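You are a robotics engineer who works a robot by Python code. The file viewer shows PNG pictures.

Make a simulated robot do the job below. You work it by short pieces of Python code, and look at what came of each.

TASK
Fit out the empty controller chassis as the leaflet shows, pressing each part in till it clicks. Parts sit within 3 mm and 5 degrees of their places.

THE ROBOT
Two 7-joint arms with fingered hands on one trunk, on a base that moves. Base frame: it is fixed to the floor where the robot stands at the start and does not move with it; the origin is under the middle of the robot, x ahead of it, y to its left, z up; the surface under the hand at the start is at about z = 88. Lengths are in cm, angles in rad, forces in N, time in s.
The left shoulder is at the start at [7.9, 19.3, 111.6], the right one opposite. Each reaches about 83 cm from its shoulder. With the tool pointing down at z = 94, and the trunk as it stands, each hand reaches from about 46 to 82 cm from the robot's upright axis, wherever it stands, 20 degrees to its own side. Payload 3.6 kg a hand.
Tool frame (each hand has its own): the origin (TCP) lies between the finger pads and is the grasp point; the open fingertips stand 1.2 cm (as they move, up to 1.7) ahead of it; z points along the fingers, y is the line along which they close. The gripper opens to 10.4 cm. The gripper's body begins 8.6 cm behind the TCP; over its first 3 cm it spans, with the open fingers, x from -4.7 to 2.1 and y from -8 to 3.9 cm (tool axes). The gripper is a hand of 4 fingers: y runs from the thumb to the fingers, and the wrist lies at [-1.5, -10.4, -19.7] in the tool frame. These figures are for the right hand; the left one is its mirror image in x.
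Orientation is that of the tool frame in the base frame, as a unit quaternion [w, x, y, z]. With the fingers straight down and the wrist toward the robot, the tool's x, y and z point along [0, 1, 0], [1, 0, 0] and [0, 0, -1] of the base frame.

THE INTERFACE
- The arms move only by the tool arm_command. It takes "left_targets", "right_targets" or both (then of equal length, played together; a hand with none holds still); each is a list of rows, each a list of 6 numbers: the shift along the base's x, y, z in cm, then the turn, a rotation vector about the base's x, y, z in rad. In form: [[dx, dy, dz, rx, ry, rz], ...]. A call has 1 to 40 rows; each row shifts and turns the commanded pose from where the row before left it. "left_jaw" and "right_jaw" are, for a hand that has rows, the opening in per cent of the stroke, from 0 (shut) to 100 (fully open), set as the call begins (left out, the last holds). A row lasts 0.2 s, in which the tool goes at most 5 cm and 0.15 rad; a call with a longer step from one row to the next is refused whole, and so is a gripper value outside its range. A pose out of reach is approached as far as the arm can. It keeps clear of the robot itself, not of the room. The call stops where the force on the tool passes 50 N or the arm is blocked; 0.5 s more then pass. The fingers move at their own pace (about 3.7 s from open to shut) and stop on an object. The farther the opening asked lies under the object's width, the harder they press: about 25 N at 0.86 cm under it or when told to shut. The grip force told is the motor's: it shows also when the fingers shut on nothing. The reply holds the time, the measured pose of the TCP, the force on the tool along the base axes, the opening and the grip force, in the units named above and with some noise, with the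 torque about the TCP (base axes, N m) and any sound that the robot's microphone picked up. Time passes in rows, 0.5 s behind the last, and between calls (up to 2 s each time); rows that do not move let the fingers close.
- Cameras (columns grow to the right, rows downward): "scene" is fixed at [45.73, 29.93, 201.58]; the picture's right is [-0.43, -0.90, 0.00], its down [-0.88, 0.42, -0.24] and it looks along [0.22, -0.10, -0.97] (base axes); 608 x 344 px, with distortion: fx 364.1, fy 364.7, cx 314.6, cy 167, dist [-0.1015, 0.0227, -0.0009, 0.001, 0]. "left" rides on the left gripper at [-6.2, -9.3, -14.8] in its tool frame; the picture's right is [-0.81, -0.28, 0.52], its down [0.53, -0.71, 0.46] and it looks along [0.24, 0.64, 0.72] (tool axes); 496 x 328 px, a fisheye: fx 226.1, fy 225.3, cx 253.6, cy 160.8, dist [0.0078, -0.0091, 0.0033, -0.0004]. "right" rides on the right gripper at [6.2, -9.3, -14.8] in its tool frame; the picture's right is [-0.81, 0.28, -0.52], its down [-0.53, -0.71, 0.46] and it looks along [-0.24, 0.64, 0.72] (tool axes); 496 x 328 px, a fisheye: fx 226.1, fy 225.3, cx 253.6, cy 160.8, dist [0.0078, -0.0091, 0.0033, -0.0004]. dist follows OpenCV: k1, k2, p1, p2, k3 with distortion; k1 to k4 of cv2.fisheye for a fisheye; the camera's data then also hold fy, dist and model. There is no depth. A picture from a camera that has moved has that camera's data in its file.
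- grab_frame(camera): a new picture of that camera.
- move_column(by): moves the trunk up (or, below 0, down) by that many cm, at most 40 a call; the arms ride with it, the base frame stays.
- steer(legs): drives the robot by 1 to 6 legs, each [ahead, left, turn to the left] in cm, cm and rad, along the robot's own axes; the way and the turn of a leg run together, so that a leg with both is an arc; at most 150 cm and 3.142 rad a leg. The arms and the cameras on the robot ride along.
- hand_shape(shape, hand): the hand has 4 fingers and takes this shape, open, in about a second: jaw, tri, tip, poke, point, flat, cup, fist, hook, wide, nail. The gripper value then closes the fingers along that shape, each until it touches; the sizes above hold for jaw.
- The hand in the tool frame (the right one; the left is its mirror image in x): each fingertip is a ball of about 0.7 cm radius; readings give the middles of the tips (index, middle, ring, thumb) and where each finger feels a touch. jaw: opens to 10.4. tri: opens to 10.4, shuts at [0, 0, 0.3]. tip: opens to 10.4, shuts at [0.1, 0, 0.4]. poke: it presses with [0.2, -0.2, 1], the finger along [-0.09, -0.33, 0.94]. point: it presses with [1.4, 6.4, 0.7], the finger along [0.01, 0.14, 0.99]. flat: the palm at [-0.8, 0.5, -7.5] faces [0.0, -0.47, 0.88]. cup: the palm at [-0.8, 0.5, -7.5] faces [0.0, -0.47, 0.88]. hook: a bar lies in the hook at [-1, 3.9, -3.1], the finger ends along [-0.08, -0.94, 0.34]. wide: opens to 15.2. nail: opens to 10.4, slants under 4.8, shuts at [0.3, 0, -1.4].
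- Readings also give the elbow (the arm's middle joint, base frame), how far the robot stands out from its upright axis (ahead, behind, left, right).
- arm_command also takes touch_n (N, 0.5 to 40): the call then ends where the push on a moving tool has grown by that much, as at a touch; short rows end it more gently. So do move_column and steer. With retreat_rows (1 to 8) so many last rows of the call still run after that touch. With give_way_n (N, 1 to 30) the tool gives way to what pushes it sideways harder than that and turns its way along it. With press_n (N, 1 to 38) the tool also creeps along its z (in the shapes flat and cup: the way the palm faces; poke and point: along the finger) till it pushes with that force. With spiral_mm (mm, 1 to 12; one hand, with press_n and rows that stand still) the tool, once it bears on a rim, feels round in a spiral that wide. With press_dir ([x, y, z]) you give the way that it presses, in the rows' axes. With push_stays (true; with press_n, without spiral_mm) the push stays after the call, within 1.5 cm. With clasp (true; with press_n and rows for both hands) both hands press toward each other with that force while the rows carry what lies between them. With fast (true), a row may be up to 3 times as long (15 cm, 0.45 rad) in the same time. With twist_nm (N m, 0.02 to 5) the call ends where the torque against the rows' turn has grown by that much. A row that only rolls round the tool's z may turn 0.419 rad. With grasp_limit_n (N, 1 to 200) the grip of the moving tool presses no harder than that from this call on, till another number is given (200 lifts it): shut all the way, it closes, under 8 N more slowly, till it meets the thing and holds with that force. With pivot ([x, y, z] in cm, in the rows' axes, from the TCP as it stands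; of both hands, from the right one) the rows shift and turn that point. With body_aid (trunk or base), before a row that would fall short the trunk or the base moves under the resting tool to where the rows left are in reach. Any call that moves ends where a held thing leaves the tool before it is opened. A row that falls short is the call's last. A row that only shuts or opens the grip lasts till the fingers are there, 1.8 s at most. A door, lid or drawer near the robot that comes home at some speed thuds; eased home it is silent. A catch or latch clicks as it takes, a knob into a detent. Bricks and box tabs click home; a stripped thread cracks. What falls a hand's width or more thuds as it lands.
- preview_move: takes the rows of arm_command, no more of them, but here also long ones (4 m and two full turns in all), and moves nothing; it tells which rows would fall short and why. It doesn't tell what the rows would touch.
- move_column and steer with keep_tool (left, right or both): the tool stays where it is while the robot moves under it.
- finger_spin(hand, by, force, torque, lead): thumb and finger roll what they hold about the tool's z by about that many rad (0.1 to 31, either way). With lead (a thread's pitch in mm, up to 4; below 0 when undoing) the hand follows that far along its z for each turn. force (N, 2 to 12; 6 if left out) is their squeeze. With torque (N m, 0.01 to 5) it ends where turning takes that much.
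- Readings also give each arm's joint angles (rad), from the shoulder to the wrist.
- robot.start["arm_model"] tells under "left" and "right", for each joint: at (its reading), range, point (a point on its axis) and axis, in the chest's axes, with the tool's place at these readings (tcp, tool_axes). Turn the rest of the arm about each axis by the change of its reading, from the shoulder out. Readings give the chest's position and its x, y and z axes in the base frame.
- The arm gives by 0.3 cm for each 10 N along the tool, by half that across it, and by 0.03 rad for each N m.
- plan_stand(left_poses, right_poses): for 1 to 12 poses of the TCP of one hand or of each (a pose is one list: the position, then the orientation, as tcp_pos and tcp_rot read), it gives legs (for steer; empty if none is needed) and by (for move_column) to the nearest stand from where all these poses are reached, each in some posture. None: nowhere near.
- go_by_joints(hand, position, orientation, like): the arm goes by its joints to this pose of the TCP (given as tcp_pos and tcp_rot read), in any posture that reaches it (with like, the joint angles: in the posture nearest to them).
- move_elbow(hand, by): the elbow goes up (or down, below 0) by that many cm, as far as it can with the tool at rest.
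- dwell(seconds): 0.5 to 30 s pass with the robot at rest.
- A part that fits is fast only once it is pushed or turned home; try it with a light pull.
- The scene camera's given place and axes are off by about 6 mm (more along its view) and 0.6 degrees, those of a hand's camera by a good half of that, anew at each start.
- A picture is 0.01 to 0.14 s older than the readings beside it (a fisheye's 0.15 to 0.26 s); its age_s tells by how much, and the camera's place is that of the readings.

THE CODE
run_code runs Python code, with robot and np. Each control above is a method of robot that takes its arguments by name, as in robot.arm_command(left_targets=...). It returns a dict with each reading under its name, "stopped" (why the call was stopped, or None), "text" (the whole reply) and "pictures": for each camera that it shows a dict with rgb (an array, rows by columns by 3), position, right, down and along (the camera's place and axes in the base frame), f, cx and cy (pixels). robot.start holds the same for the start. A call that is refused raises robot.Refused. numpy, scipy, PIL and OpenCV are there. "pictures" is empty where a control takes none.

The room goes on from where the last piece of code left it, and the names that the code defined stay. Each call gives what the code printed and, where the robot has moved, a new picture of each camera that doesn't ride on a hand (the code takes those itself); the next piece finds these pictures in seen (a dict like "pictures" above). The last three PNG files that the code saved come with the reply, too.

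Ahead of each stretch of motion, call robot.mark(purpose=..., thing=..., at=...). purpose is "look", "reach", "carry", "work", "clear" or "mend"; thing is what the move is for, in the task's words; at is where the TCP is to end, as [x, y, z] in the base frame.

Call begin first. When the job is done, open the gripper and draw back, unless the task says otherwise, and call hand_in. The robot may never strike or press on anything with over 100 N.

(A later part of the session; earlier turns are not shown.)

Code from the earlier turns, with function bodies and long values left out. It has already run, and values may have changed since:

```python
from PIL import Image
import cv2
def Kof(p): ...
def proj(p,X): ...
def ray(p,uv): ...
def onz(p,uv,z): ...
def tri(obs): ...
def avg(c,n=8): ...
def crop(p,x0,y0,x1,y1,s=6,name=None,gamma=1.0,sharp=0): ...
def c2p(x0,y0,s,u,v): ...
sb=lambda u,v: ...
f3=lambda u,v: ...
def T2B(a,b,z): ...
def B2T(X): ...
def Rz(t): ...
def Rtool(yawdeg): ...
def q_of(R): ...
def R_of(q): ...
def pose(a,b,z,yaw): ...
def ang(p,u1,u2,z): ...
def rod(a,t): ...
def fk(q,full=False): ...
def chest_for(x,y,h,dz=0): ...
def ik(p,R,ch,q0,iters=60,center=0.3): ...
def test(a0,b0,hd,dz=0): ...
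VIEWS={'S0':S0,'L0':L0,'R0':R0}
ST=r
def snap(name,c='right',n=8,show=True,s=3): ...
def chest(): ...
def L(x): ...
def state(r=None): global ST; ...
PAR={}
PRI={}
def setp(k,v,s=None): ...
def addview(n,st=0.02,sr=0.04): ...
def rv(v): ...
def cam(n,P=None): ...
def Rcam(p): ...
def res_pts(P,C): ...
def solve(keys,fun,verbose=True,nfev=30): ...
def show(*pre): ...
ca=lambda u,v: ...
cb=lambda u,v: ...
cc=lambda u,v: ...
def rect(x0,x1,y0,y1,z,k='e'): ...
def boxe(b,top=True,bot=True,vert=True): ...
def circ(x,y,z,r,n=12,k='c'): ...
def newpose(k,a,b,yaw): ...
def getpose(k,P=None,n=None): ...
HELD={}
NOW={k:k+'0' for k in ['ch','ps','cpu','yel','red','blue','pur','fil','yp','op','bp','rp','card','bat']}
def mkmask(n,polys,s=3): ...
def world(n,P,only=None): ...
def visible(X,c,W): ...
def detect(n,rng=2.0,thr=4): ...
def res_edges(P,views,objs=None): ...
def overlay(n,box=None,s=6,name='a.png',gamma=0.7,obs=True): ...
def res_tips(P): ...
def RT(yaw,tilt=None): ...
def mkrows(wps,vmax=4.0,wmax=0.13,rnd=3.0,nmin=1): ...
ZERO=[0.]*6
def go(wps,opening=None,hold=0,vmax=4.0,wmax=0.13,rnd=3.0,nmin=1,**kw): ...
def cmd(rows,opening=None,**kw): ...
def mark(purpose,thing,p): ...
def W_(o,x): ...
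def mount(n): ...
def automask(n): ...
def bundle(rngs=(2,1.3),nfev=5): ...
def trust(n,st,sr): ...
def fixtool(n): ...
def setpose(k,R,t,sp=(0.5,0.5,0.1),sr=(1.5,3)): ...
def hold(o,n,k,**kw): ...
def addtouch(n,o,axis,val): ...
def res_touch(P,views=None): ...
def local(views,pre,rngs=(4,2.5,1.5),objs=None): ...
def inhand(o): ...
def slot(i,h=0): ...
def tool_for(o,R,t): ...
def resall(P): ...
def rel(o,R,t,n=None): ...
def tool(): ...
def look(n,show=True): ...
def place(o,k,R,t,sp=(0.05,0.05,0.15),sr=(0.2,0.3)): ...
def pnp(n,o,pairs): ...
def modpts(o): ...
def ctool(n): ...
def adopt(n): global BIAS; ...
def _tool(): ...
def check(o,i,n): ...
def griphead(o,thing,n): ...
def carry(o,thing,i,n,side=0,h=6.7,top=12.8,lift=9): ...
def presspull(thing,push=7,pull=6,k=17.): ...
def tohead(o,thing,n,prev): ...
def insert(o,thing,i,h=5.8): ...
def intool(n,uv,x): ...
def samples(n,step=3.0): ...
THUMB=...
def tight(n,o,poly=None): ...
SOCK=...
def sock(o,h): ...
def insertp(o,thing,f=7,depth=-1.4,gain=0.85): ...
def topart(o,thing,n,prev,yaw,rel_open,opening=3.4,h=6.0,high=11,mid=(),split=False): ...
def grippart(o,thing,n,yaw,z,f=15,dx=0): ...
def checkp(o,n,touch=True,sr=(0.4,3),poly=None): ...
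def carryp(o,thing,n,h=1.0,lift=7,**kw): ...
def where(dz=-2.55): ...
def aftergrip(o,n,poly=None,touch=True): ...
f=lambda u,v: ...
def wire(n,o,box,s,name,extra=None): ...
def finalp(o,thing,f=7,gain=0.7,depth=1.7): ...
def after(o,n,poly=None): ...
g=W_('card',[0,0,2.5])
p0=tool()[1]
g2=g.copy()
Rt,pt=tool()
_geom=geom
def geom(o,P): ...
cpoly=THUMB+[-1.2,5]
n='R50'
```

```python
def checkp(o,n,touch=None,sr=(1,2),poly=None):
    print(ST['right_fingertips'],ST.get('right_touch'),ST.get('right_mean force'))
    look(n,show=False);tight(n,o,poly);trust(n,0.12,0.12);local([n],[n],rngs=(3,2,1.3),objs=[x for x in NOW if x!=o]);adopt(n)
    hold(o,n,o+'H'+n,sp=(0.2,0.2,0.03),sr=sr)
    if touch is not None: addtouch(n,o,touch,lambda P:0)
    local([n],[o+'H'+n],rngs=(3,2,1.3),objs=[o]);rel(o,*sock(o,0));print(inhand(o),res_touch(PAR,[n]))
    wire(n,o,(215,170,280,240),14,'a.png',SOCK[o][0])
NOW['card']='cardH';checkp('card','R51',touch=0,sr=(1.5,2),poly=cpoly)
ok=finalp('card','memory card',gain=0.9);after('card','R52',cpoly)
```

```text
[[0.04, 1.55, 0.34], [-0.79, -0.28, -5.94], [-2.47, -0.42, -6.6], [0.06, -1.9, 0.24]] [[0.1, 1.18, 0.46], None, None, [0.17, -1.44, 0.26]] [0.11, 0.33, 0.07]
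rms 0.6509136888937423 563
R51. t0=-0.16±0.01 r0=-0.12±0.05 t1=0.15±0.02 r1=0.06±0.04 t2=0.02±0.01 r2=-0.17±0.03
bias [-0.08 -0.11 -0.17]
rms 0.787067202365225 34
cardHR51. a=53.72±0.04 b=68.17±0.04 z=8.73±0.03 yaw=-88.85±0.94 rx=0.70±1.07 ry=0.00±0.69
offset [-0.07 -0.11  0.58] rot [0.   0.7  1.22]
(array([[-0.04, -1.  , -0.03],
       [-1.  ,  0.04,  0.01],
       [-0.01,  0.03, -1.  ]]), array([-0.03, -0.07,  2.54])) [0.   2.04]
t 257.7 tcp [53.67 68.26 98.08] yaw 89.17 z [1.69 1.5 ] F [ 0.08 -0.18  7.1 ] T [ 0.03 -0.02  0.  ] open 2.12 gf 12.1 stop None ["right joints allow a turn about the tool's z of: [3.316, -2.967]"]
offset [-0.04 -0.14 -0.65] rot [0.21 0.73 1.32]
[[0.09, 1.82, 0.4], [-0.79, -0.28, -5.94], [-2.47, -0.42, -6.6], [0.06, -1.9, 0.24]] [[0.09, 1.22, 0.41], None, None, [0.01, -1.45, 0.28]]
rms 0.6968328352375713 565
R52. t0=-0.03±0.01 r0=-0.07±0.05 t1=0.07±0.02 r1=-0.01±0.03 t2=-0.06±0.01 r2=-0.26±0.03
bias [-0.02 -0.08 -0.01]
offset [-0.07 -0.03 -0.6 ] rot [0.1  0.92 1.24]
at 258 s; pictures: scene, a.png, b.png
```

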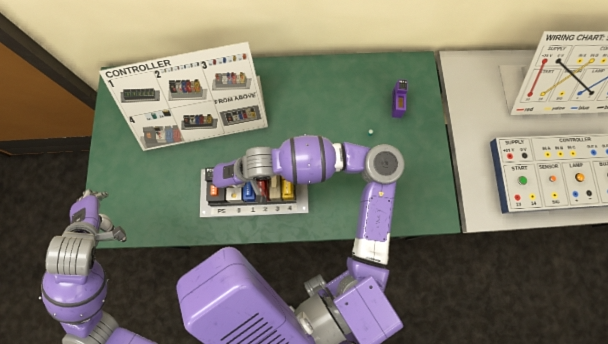

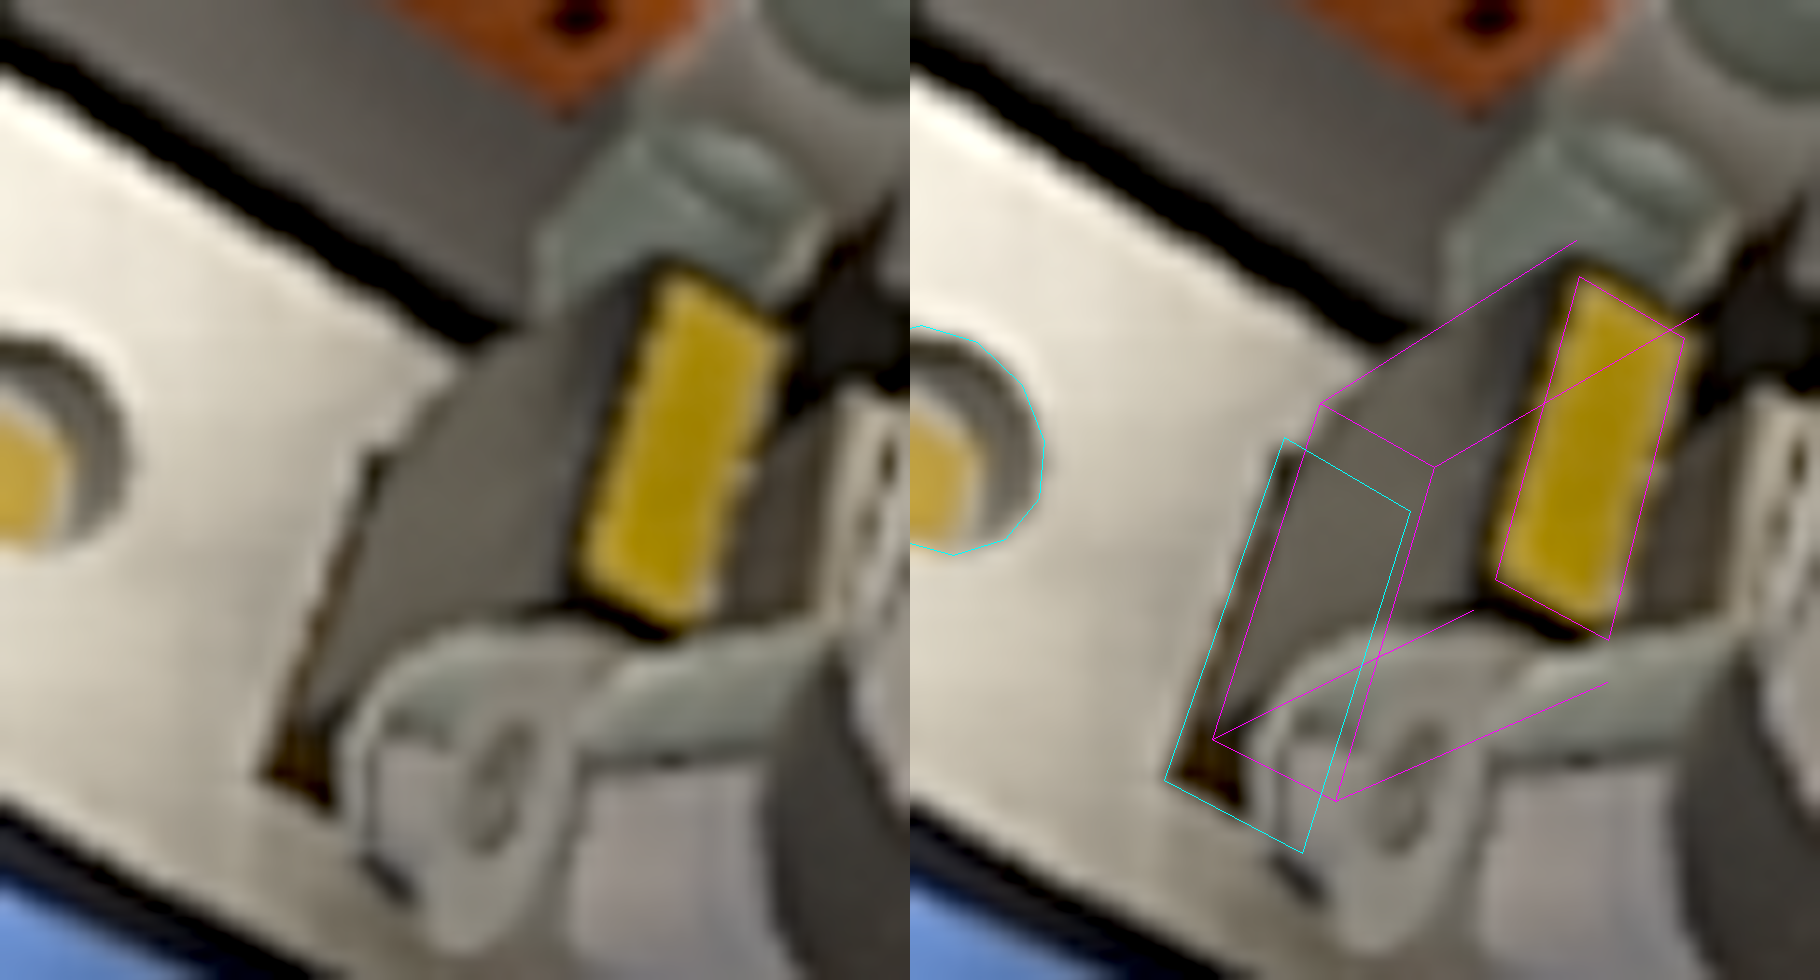

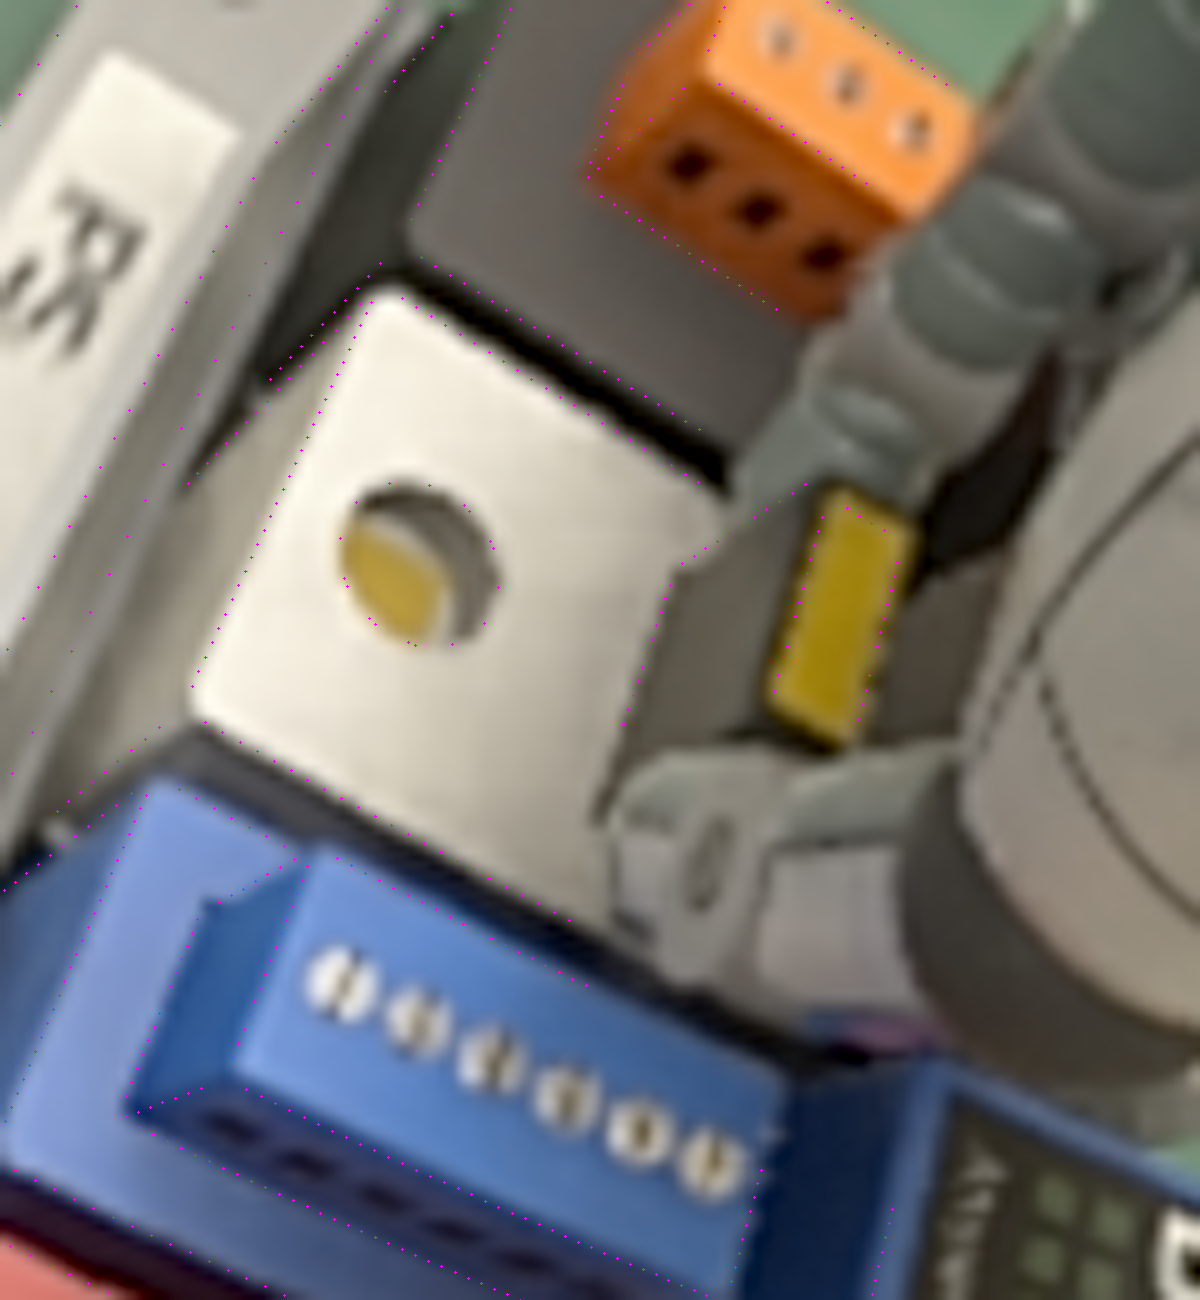

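```python
cmd([[0,0,-0.15,0,0,0]]*2+[ZERO]*3);where();rel('card',*sock('card',0));print(ST['right_fingertips'],ST.get('right_touch'))
```

```text
t 258.8 tcp [53.69 68.31 97.65] yaw 89.17 z [1.69 1.5 ] F [0.58 0.68 5.7 ] T [-0.   -0.02  0.01] open 2.12 gf 12.1 stop None ["right joints allow a turn about the tool's z of: [3.316, -2.967]"]
F [0.47 0.49 5.64] contact from TCP a,b: 0.18 -0.25
offset [-0.13 -0.05 -0.92] rot [0.21 0.73 1.32]
[[0.09, 1.82, 0.4], [-0.79, -0.28, -5.94], [-2.47, -0.42, -6.6], [0.02, -1.94, 0.24]] [[0.14, 1.21, 0.41], None, None, [0.01, -1.37, 0.24]]
at 259 s; pictures: scene
```

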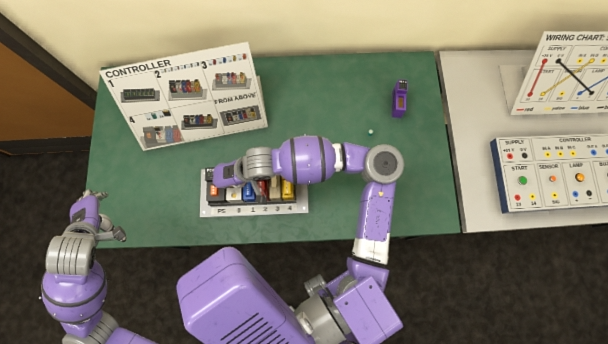

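```python
after('card','R53',cpoly)
```

```text
rms 0.6884281215074566 563
R53. t0=-0.01±0.01 r0=-0.12±0.04 t1=0.04±0.02 r1=0.00±0.03 t2=-0.06±0.01 r2=-0.13±0.03
bias [-0.03 -0.04  0.03]
offset [-0.06 -0.01 -0.91] rot [0.11 0.84 1.21]
at 259 s; pictures: b.png
```

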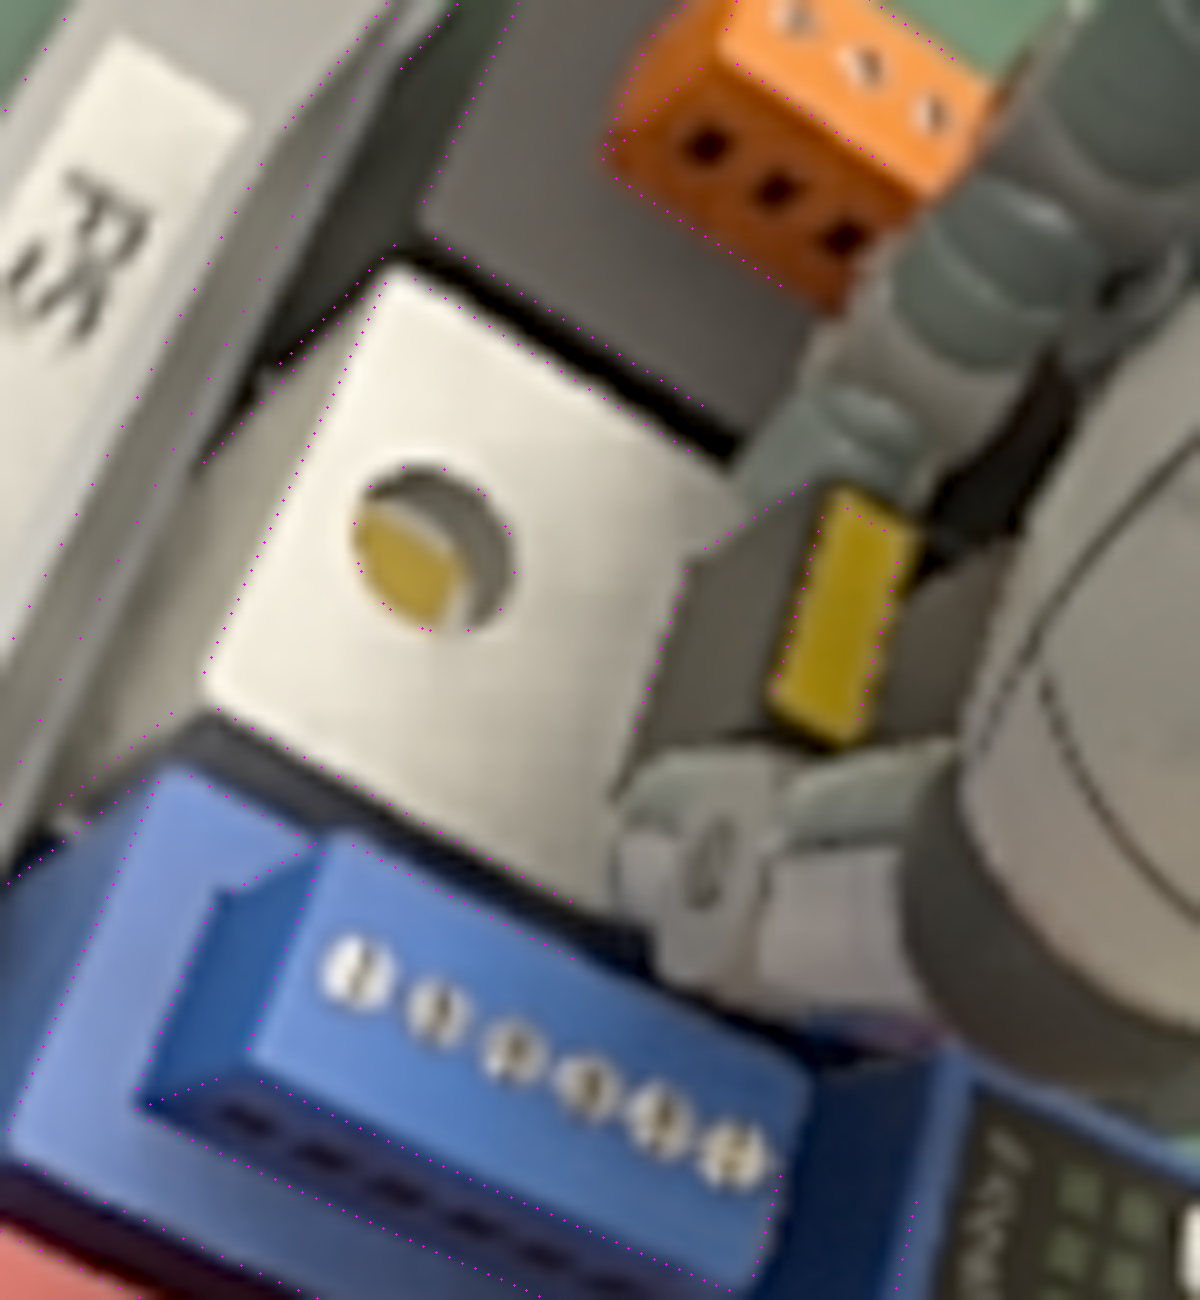

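```python
o='card';n='R53'
hold(o,n,o+'H'+n,sp=(0.05,0.05,0.3),sr=(1,2))
local([n],[o+'H'+n],rngs=(3,2,1.3),objs=[o]);rel(o,*sock(o,0));print(inhand(o))
overlay(n,(230,170,290,240),16,'a.png')
print(ST['text'])
print({k:round(v,2) for k,v in PAR.items() if k.startswith(('C.','K.','B.','card.','bat.','D.','cpu.','CPU.'))})
print([k for k in PAR if '.' in k and not k.startswith('R') and k.split('.')[1] not in ('a','b','z','yaw','rx','ry')])
```

```text
rms 0.32468040586187996 28
cardHR53. a=53.82±0.04 b=68.17±0.04 z=7.35±0.07 yaw=-90.56±0.95 rx=0.57±0.90 ry=-0.58±0.72
offset [-0.07 -0.01 -0.8 ] rot [ 0.57  0.58 -0.49]
(array([[-0.01, -1.  , -0.02],
       [-1.  ,  0.01,  0.02],
       [-0.02,  0.02, -1.  ]]), array([-0.03, -0.06,  2.42]))
time_s: 258.8
left_tcp_pos: [75.78, 69.18, 116.54]
left_tcp_rot: [0.0, 0.66, 0.751, 0.0]
left_force: [-0.1, -0.3, 0.3]
left_mean force: [0.18, -0.13, -0.14]
left_torque: [0.03, 0.02, 0.01]
left_opening: 10.35
left_gripper_force: 0.1
left_shape: jaw
left_fingertips: [[-0.58, 5.77, 0.33], [1.04, 5.95, 0.41], [2.77, 5.94, -0.03], [-0.01, -5.91, 0.2]]
left_joint angles: [2.138, 0.695, -0.73, 1.719, 1.122, -1.998, 0.721]
left_elbow: [52.41, 83.8, 114.47]
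right_tcp_pos: [75.97, 42.16, 97.65]
right_tcp_rot: [0.017, 0.205, 0.979, 0.01]
right_force: [0.8, 0.4, 5.7]
right_mean force: [0.62, 0.27, 5.64]
right_torque: [-0.01, -0.02, 0.01]
right_opening: 2.12
right_gripper_force: 12.1
right_shape: tip
right_fingertips: [[0.09, 1.82, 0.4], [-0.79, -0.28, -5.94], [-2.47, -0.42, -6.6], [0.02, -1.94, 0.24]]
right_touch: [[0.14, 1.21, 0.41], -, -, [0.01, -1.37, 0.24]]
right_joint angles: [2.274, 0.841, -1.593, 1.939, 1.616, -0.953, 0.086]
right_elbow: [60.14, 5.45, 115.34]
right joints allow a turn about the tool's z of: [3.316, -2.967]
trunk travel left (down, up): [-35.1, 18.5]
robot x, y, heading: [24.6, 41.82, 0.131]
stands out: [62.0, 27.3, 45.6, 46.9]
chest position: [30.6, 42.72, 113.02]
chest axes: [[0.8456, 0.1095, -0.5225], [-0.1284, 0.9917, -0.0001], [0.5182, 0.0671, 0.8526]]
{'D.zt': 87.87, 'D.L': 9.47, 'D.H': 6.48, 'D.HH': 8.78, 'D.hx0': 0.93, 'D.hx1': 4.77, 'D.hin': 0.15, 'D.Wps': 5.4, 'D.Wcpu': 4.46, 'D.Wio': 3.21, 'D.sx': -1.98, 'D.sLio': 4.04, 'D.sWio': 1.83, 'D.sxps': -1.97, 'D.sLps': 2.83, 'D.sWps': 1.86, 'D.cx': -0.73, 'D.cL': 1.04, 'D.cW': 2.65, 'D.bx': -3.43, 'D.br': 0.73, 'D.fH': 6.45, 'D.fhL': 3.82, 'D.fhW': 1.32, 'D.fHH': 8.84, 'D.pL': 3.93, 'D.pW': 1.76, 'D.pH': 2.65, 'D.oL': 2.77, 'D.oW': 1.76, 'D.oH': 2.66, 'D.kL': 2.5, 'D.kW': 0.91, 'D.kH': 2.9, 'D.btr': 0.63, 'D.btH': 2.31, 'D.plx0': -8.46, 'D.plx1': 6.97, 'D.plY': 16.96, 'D.plH': 0.47, 'D.cX': 5.33, 'D.cY': 13.3, 'D.cH': 5.11, 'D.wt': 0.3, 'D.d1': 7.1, 'D.d2': 2.09, 'D.dp': 3.79, 'D.fz': 1.49, 'D.g0': 10.1, 'D.g1': 4.59, 'D.g2': 0.19, 'D.gx0': -0.52, 'D.gx1': 4.04, 'D.gw': 0.43, 'D.klL': 2.05, 'D.klW': 0.77}
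['right.t0', 'right.r0', 'right.t1', 'right.r1', 'right.t2', 'right.r2', 'left.t0', 'left.r0', 'left.t1', 'left.r1', 'left.t2', 'left.r2', 'scene.t0', 'scene.r0', 'scene.t1', 'scene.r1', 'scene.t2', 'scene.r2', 'L0.t0', 'L0.r0', 'L0.t1', 'L0.r1', 'L0.t2', 'L0.r2', 'L1.t0', 'L1.r0', 'L1.t1', 'L1.r1', 'L1.t2', 'L1.r2', 'pt.sFL0', 'pt.sFL1', 'pt.sFL2', 'pt.sBL0', 'pt.sBL1', 'pt.sBL2', 'pt.sFR0', 'pt.sFR1', 'pt.sFR2', 'pt.sBR0', 'pt.sBR1', 'pt.sBR2', 'pt.tFL0', 'pt.tFL1', 'pt.tFL2', 'pt.tFR0', 'pt.tFR1', 'pt.tFR2', 'pt.lBL0', 'pt.lBL1', 'pt.lBL2', 'pt.lBR0', 'pt.lBR1', 'pt.lBR2', 'pt.lTL0', 'pt.lTL1', 'pt.lTL2', 'D.zt', 'D.L', 'D.H', 'D.HH', 'D.hx0', 'D.hx1', 'D.hin', 'D.Wps', 'D.Wcpu', 'D.Wio', 'D.sx', 'D.sLio', 'D.sWio', 'D.sxps', 'D.sLps', 'D.sWps', 'D.cx', 'D.cL', 'D.cW', 'D.bx', 'D.br', 'D.fH', 'D.fhL', 'D.fhW', 'D.fHH', 'D.pL', 'D.pW', 'D.pH', 'D.oL', 'D.oW', 'D.oH', 'D.kL', 'D.kW', 'D.kH', 'D.btr', 'D.btH', 'D.plx0', 'D.plx1', 'D.plY', 'D.plH', 'D.cX', 'D.cY', 'D.cH', 'D.wt', 'D.d1', 'D.d2', 'D.dp', 'D.fz', 'D.g0', 'D.g1', 'D.g2', 'D.gx0', 'D.gx1', 'D.gw', 'D.klL', 'D.klW']
at 259 s; pictures: a.png
```

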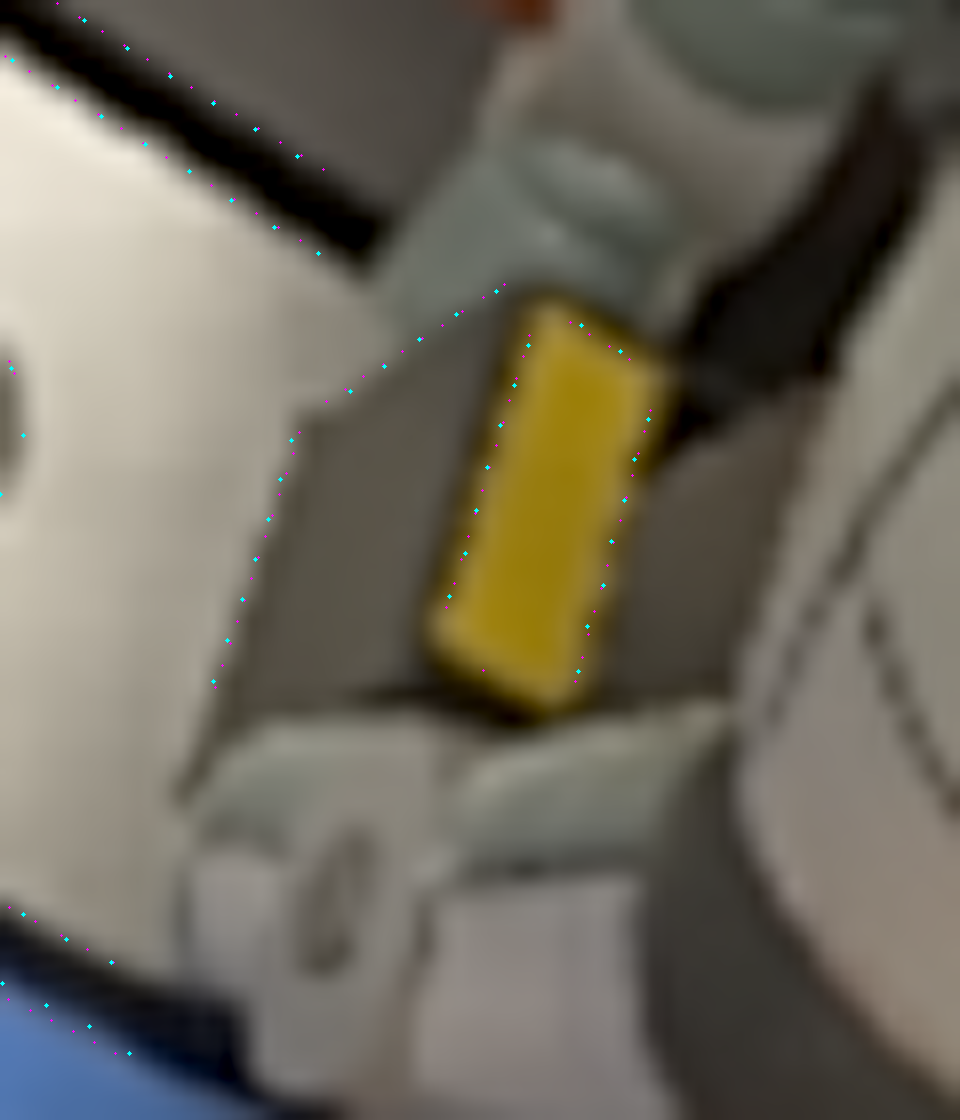

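```python
for o_ in NOW:
    if o_ in SOCK and NOW[o_] not in HELD and o_!='bat': print(o_,end=' ');rel(o_,*sock(o_,0))
mark('work','memory card',tool()[1]-[0,0,0.2])
cmd([ZERO]+[[0,0,-0.1,0,0,0]]*3+[ZERO]*2,opening=0,grasp_limit_n=20,touch_n=5);rel('card',*sock('card',0));print(ST['right_fingertips'],ST.get('right_touch'),ST.get('right_mean force'));where()
```

```text
yp offset [ 0.    0.   -0.66] rot [0. 0. 0.]
op offset [-0.01  0.02 -0.61] rot [ 0.04 -0.    0.09]
bp offset [ 0.    0.   -0.68] rot [0. 0. 0.]
rp offset [-0.   0.  -0.6] rot [-0.06 -0.06 -0.14]
t 260.2 tcp [53.75 68.16 97.54] yaw 89.17 z [1.81 1.52] F [-0.59  0.62  8.2 ] T [-0.01 -0.03  0.01] open 2.03 gf 19.6 stop None ["right joints allow a turn about the tool's z of: [3.316, -2.967]", 'heard: snap']
offset [-0.03  0.01 -0.88] rot [ 0.78  0.49 -0.38]
[[-0.04, 1.57, 0.36], [-0.79, -0.28, -5.94], [-2.47, -0.42, -6.6], [0.0, -1.75, 0.22]] [[-0.07, 1.19, 0.34], None, None, [0.05, -1.4, 0.3]] [0.58, 1.71, 7.56]
F [-0.13  1.8   7.56] contact from TCP a,b: 0.39 -0.75
at 260 s; pictures: scene
```

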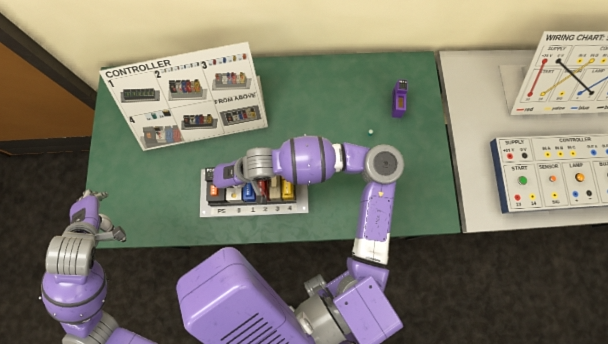

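```python
presspull('memory card',push=6,pull=2.5)
rel('card',*sock('card',0))
after('card','R54',cpoly)
```

```text
t 261.5 tcp [53.79 68.11 97.66] yaw 89.17 z [1.72 1.38] F [ 0.59  1.44 -0.9 ] T [-0.04 -0.02  0.06] open 2.03 gf 20.4 stop None ["right joints allow a turn about the tool's z of: [3.316, -2.967]"]
mean [0.49, 1.11, -1.23] [[0.0, 1.21, 0.43], None, None, [-0.01, -1.42, 0.32]]
offset [ 0.03  0.03 -0.76] rot [ 0.69  0.36 -0.38]
rms 0.6837516369200904 565
R54. t0=-0.06±0.01 r0=-0.07±0.04 t1=0.05±0.02 r1=-0.00±0.03 t2=0.04±0.01 r2=-0.15±0.03
bias [-0.03 -0.01 -0.08]
offset [-0.08 -0.03 -0.91] rot [ 0.48  0.36 -0.39]
at 262 s; pictures: scene, b.png
```

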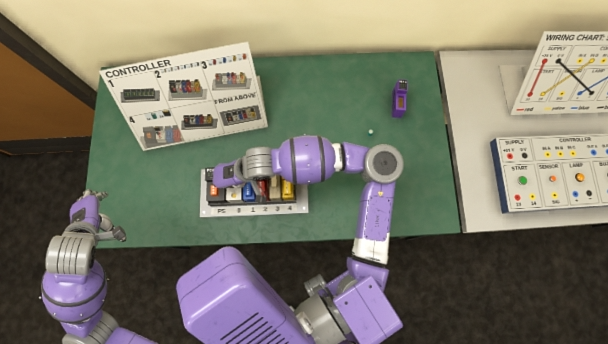

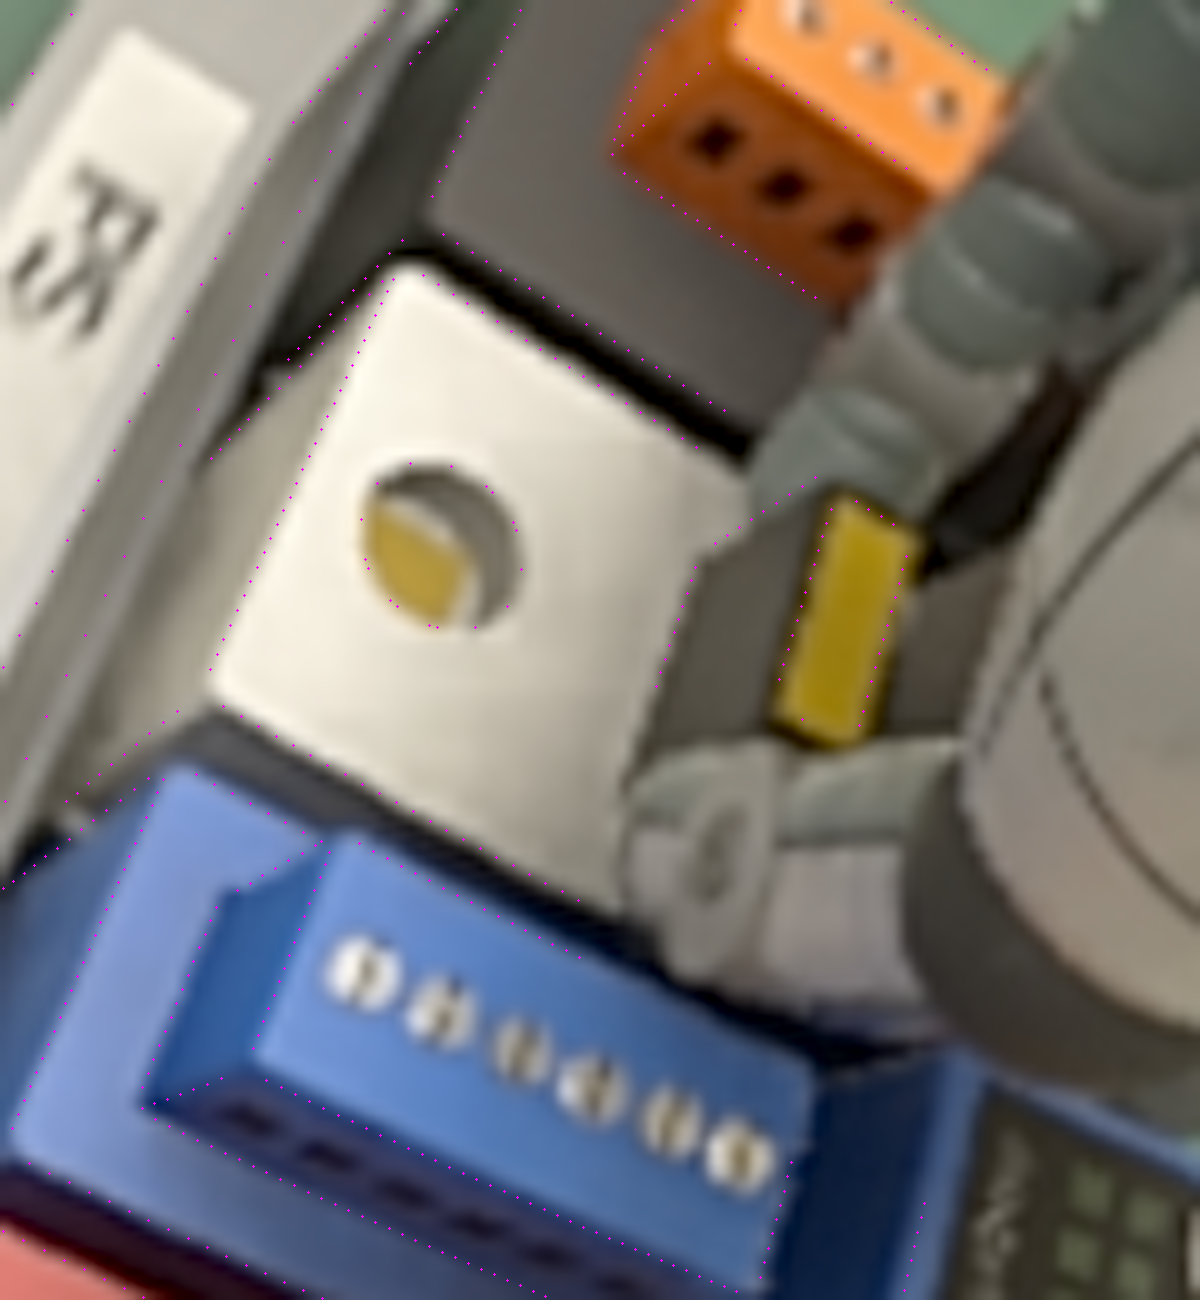

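```python
print(SOCK, NOW['bat'], {k:(round(v,2),PRI.get(k)) for k,v in PAR.items() if k.startswith('bat0')})
p0=tool()[1]
for yaw in (90,75,60):
    wps=[(p0+[0,0,5],None),(W_('bat',[0,0,12]),RT(yaw)),(W_('bat',[0,0,2.2]),None)]
    print(yaw,robot.preview_move(right_targets=mkrows(wps,rnd=2))['text'])
```

```text
{'op': ('ps', 'D.sxps', 0), 'bp': ('blue', 'D.sx', 0), 'rp': ('red', 'D.sx', 0), 'yp': ('yel', 'D.sx', 0), 'card': ('cpu', 'D.cx', -90), 'bat': ('cpu', 'D.bx', 0)} bat0 {'bat0.a': (71.26, (70.25, 2)), 'bat0.b': (25.48, (26.1, 2)), 'bat0.yaw': (-0.01, (0.0, 10))}
90 every row is in reach
right fingertips at the last pose, as now bent (base frame): [[76.2, -2.7, 89.8], [76.2, -4.8, 96.1], [77.8, -5.5, 96.8], [74.9, -5.8, 89.9]]
75 every row is in reach
right fingertips at the last pose, as now bent (base frame): [[76.6, -2.9, 89.8], [76.1, -4.9, 96.1], [77.3, -6.0, 96.8], [74.5, -5.6, 89.9]]
60 every row is in reach
right fingertips at the last pose, as now bent (base frame): [[76.9, -3.2, 89.8], [75.9, -5.0, 96.1], [76.8, -6.4, 96.8], [74.2, -5.3, 89.9]]
at 262 s; pictures: scene
```

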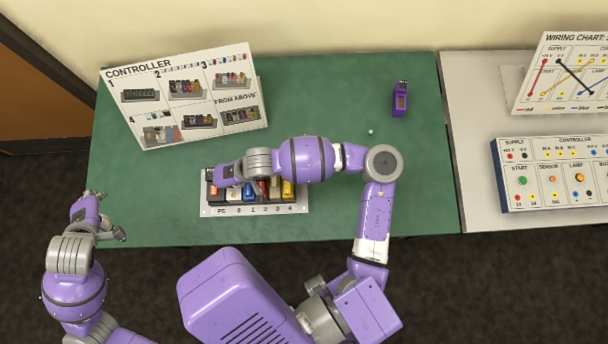

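```python
n='R54';box=(208,180,240,210);s=30
a=np.ascontiguousarray(crop(VIEWS[n],*box,s,gamma=1.0,sharp=0.5));c=cam(n)
f=lambda u:tuple(np.round(((u-np.array(box[:2]))+0.5)*s-0.5).astype(int).tolist())
for d,col in ((0,(255,0,255)),(0.4,(255,0,0)),(0.6,(0,255,0)),(0.8,(0,0,255))):
    P=np.array([W_('cpu',[PAR['D.bx']+0.73*np.cos(t),0.73*np.sin(t),PAR['D.H']-d]) for t in np.linspace(0,2*np.pi,60)])
    u=proj(c,P)
    for i in range(59): cv2.line(a,f(u[i]),f(u[i+1]),col,1)
Image.fromarray(a).save('a.png')
```

```text
at 262 s; pictures: a.png
```

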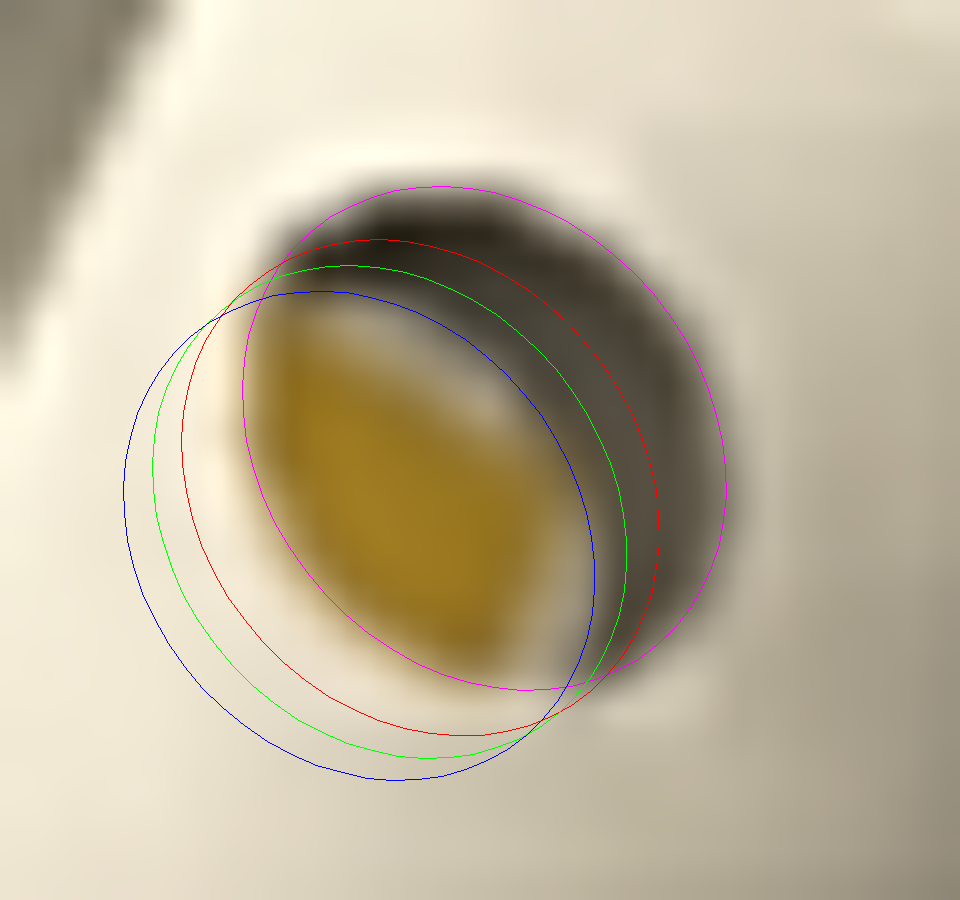

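```python
place('card','card1',*sock('card',-0.9),sr=(0.3,1))
PAR['bat0.yaw']=-15.;PRI['bat0.yaw']=(-15.,0.1)
topart('bat','battery','R55','memory card',75,3.2,opening=3.2,h=5.0,high=11)
print(W_('bat',[0,0,0]),tool()[1])
overlay('R55',(190,150,290,260),11,'a.png')
```

```text
t 263.0 tcp [53.67 68.33 97.58] yaw 89.17 z [1.72 1.38] F [ 0.48  2.48 -0.7 ] T [-0.04  0.01  0.01] open 3.16 gf 0.1 stop None ["right joints allow a turn about the tool's z of: [3.316, -2.967]"]
[[0.0, 2.14, 0.39], [-0.85, -0.4, -5.79], [-2.47, -0.42, -6.6], [-0.02, -2.3, 0.21]] [None, None, None, [-0.02, -3.56, -0.69]]
t 267.2 tcp [71.41 25.46 93.01] yaw 74.77 z [-0.1  -0.24] F [-0.65  0.27  0.5 ] T [-0.01  0.04 -0.01] open 3.22 gf 0.1 stop None ["right joints allow a turn about the tool's z of: [4.189, -1.047]"]
[[0.01, 2.27, 0.39], [-0.87, -0.4, -4.75], [-2.56, -0.78, -5.67], [-0.01, -2.42, 0.3]]
rms 0.6327537214900445 204
R55. t0=-0.07±0.03 r0=-0.04±0.06 t1=-0.07±0.03 r1=-0.01±0.06 t2=0.02±0.01 r2=-0.08±0.02
bat0. a=71.23±0.02 b=25.49±0.02 yaw=-15.00±0.10
bias [-0.08  0.08 -0.02]
[71.23 25.49 87.87] [71.37 25.31 93.03]
at 267 s; pictures: scene, b.png, a.png
```

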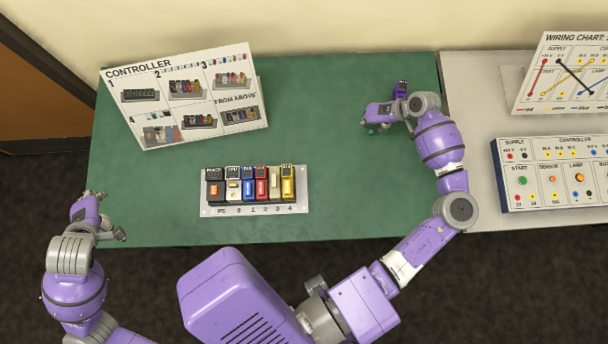

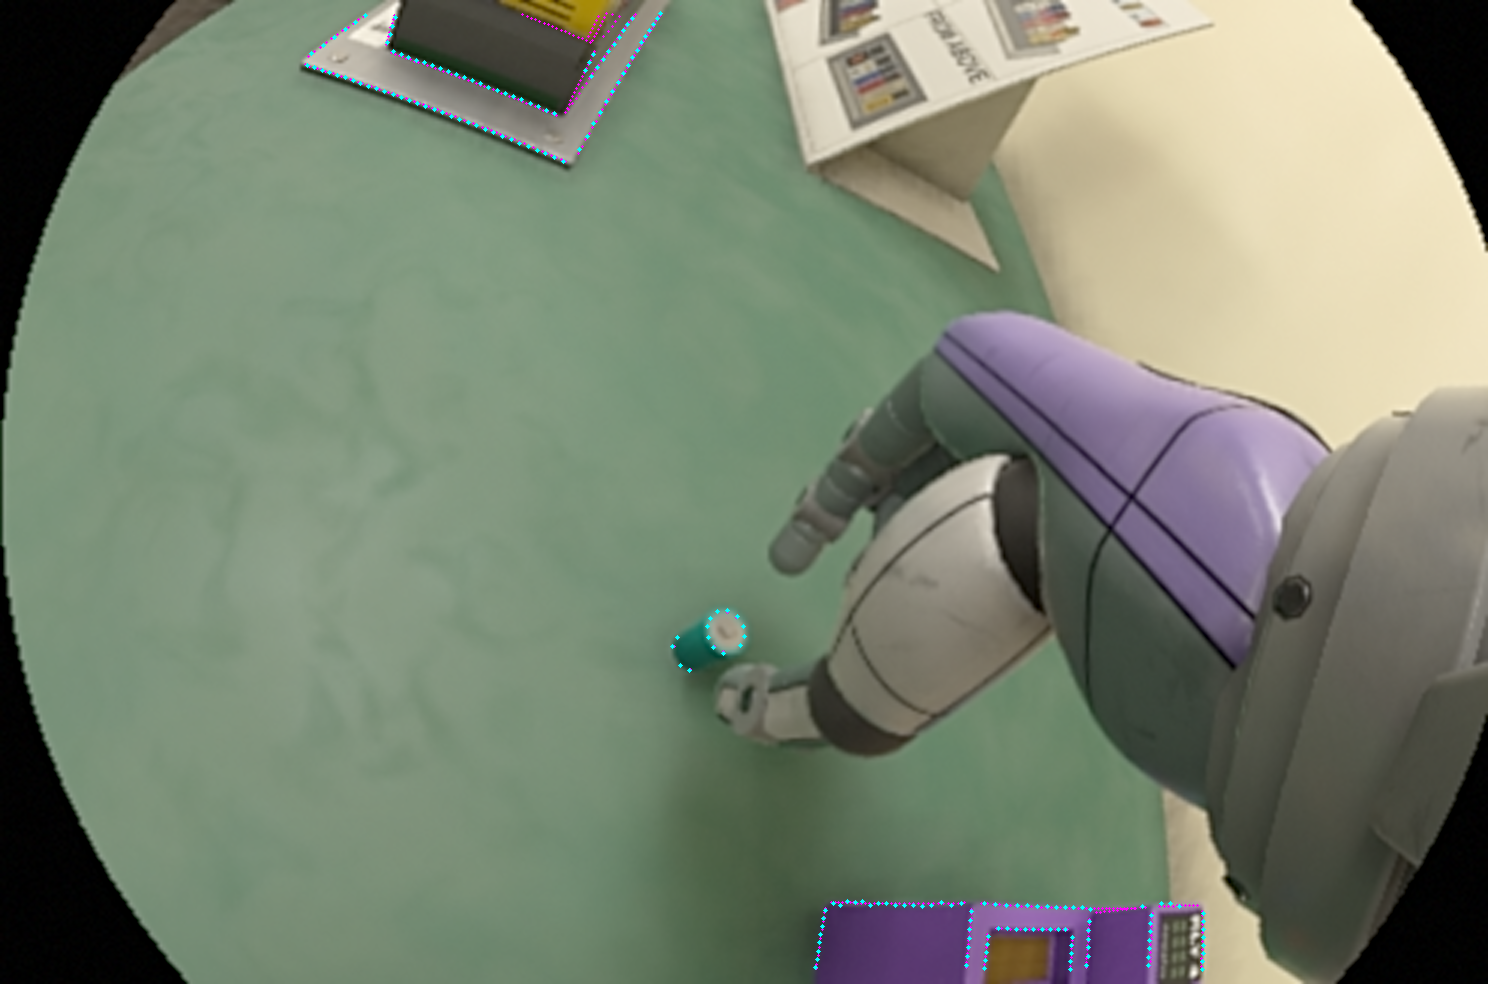

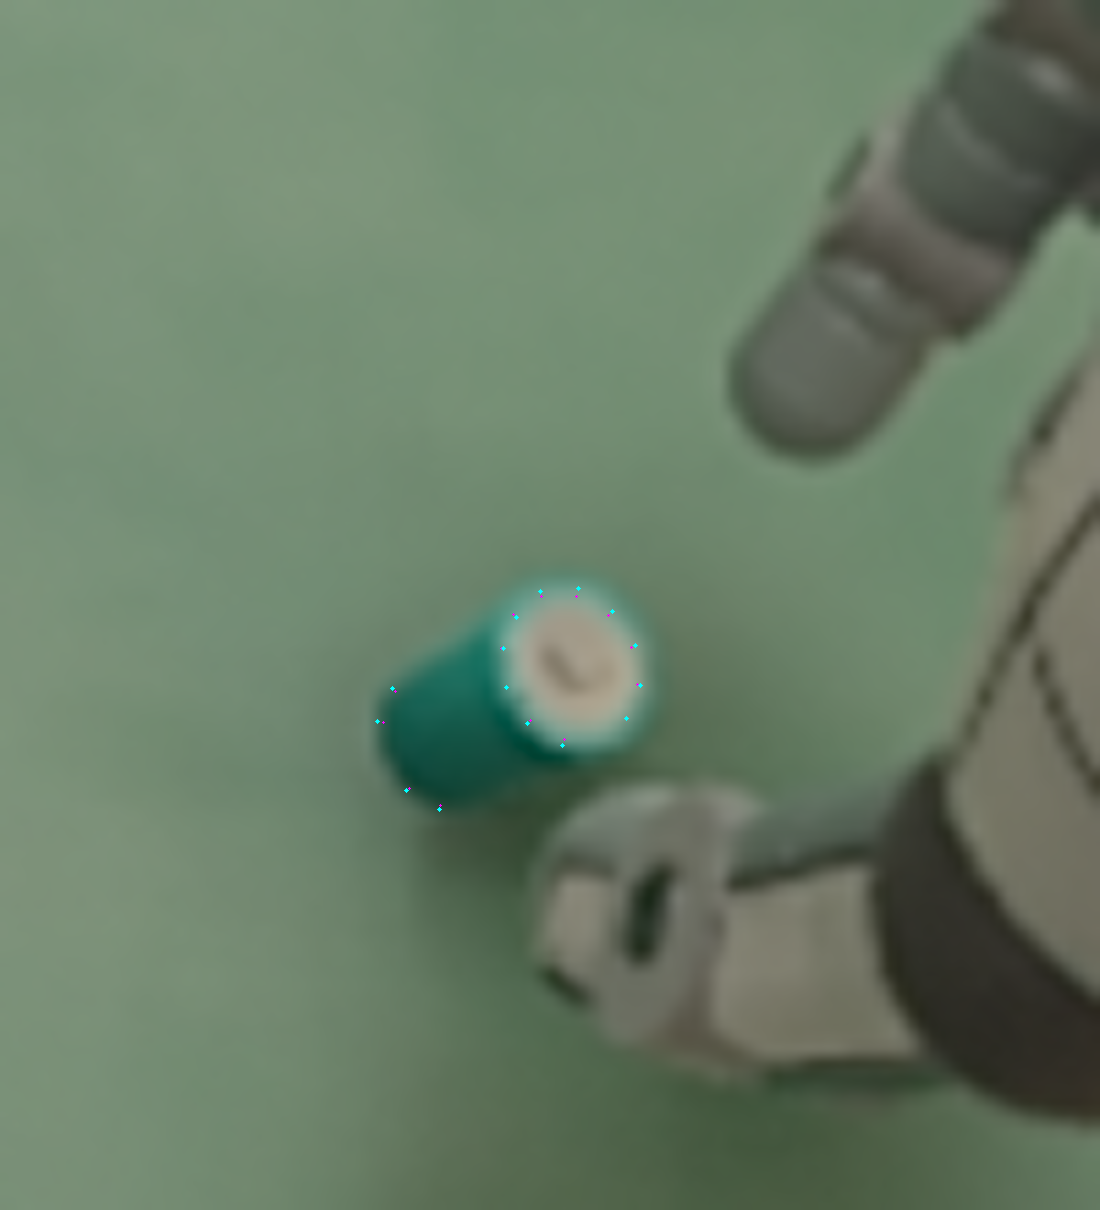

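```python
Rg=RT(75);g=W_('bat',[0,0,2.25])+Rg@np.array([-0.03,0.07,0])
mark('reach','battery',g)
go([(g,Rg)],vmax=1.5,opening=2.6,hold=2)
print(ST['right_fingertips'],ST.get('right_touch'))
n='R56';look(n,show=False);trust(n,0.1,0.1);tight(n,'bat',np.array([[0,0],[1,0],[1,1]]));local([n],[n],rngs=(3,2,1.3));adopt(n)
R_,p_=tool();print('battery base in tool',R_.T@(W_('bat',[0,0,0])-p_))
overlay(n,(215,165,285,245),14,'a.png')
```

```text
t 268.7 tcp [71.26 25.65 90.06] yaw 74.77 z [-0.1  -0.24] F [-0.66  0.81  0.9 ] T [ 0.01 -0.02 -0.02] open 2.79 gf 0.1 stop None ["right joints allow a turn about the tool's z of: [4.014, -1.222]"]
[[0.02, 2.1, 0.45], [-0.86, -0.39, -4.7], [-2.49, -0.67, -5.5], [0.0, -2.1, 0.32]] None
rms 0.7101641155340901 154
R56. t0=-0.10±0.03 r0=0.13±0.06 t1=-0.06±0.03 r1=-0.12±0.07 t2=-0.01±0.01 r2=-0.05±0.03
bias [-0.07  0.   -0.02]
battery base in tool [-0.13 -0.11  2.18]
at 269 s; pictures: scene, a.png
```

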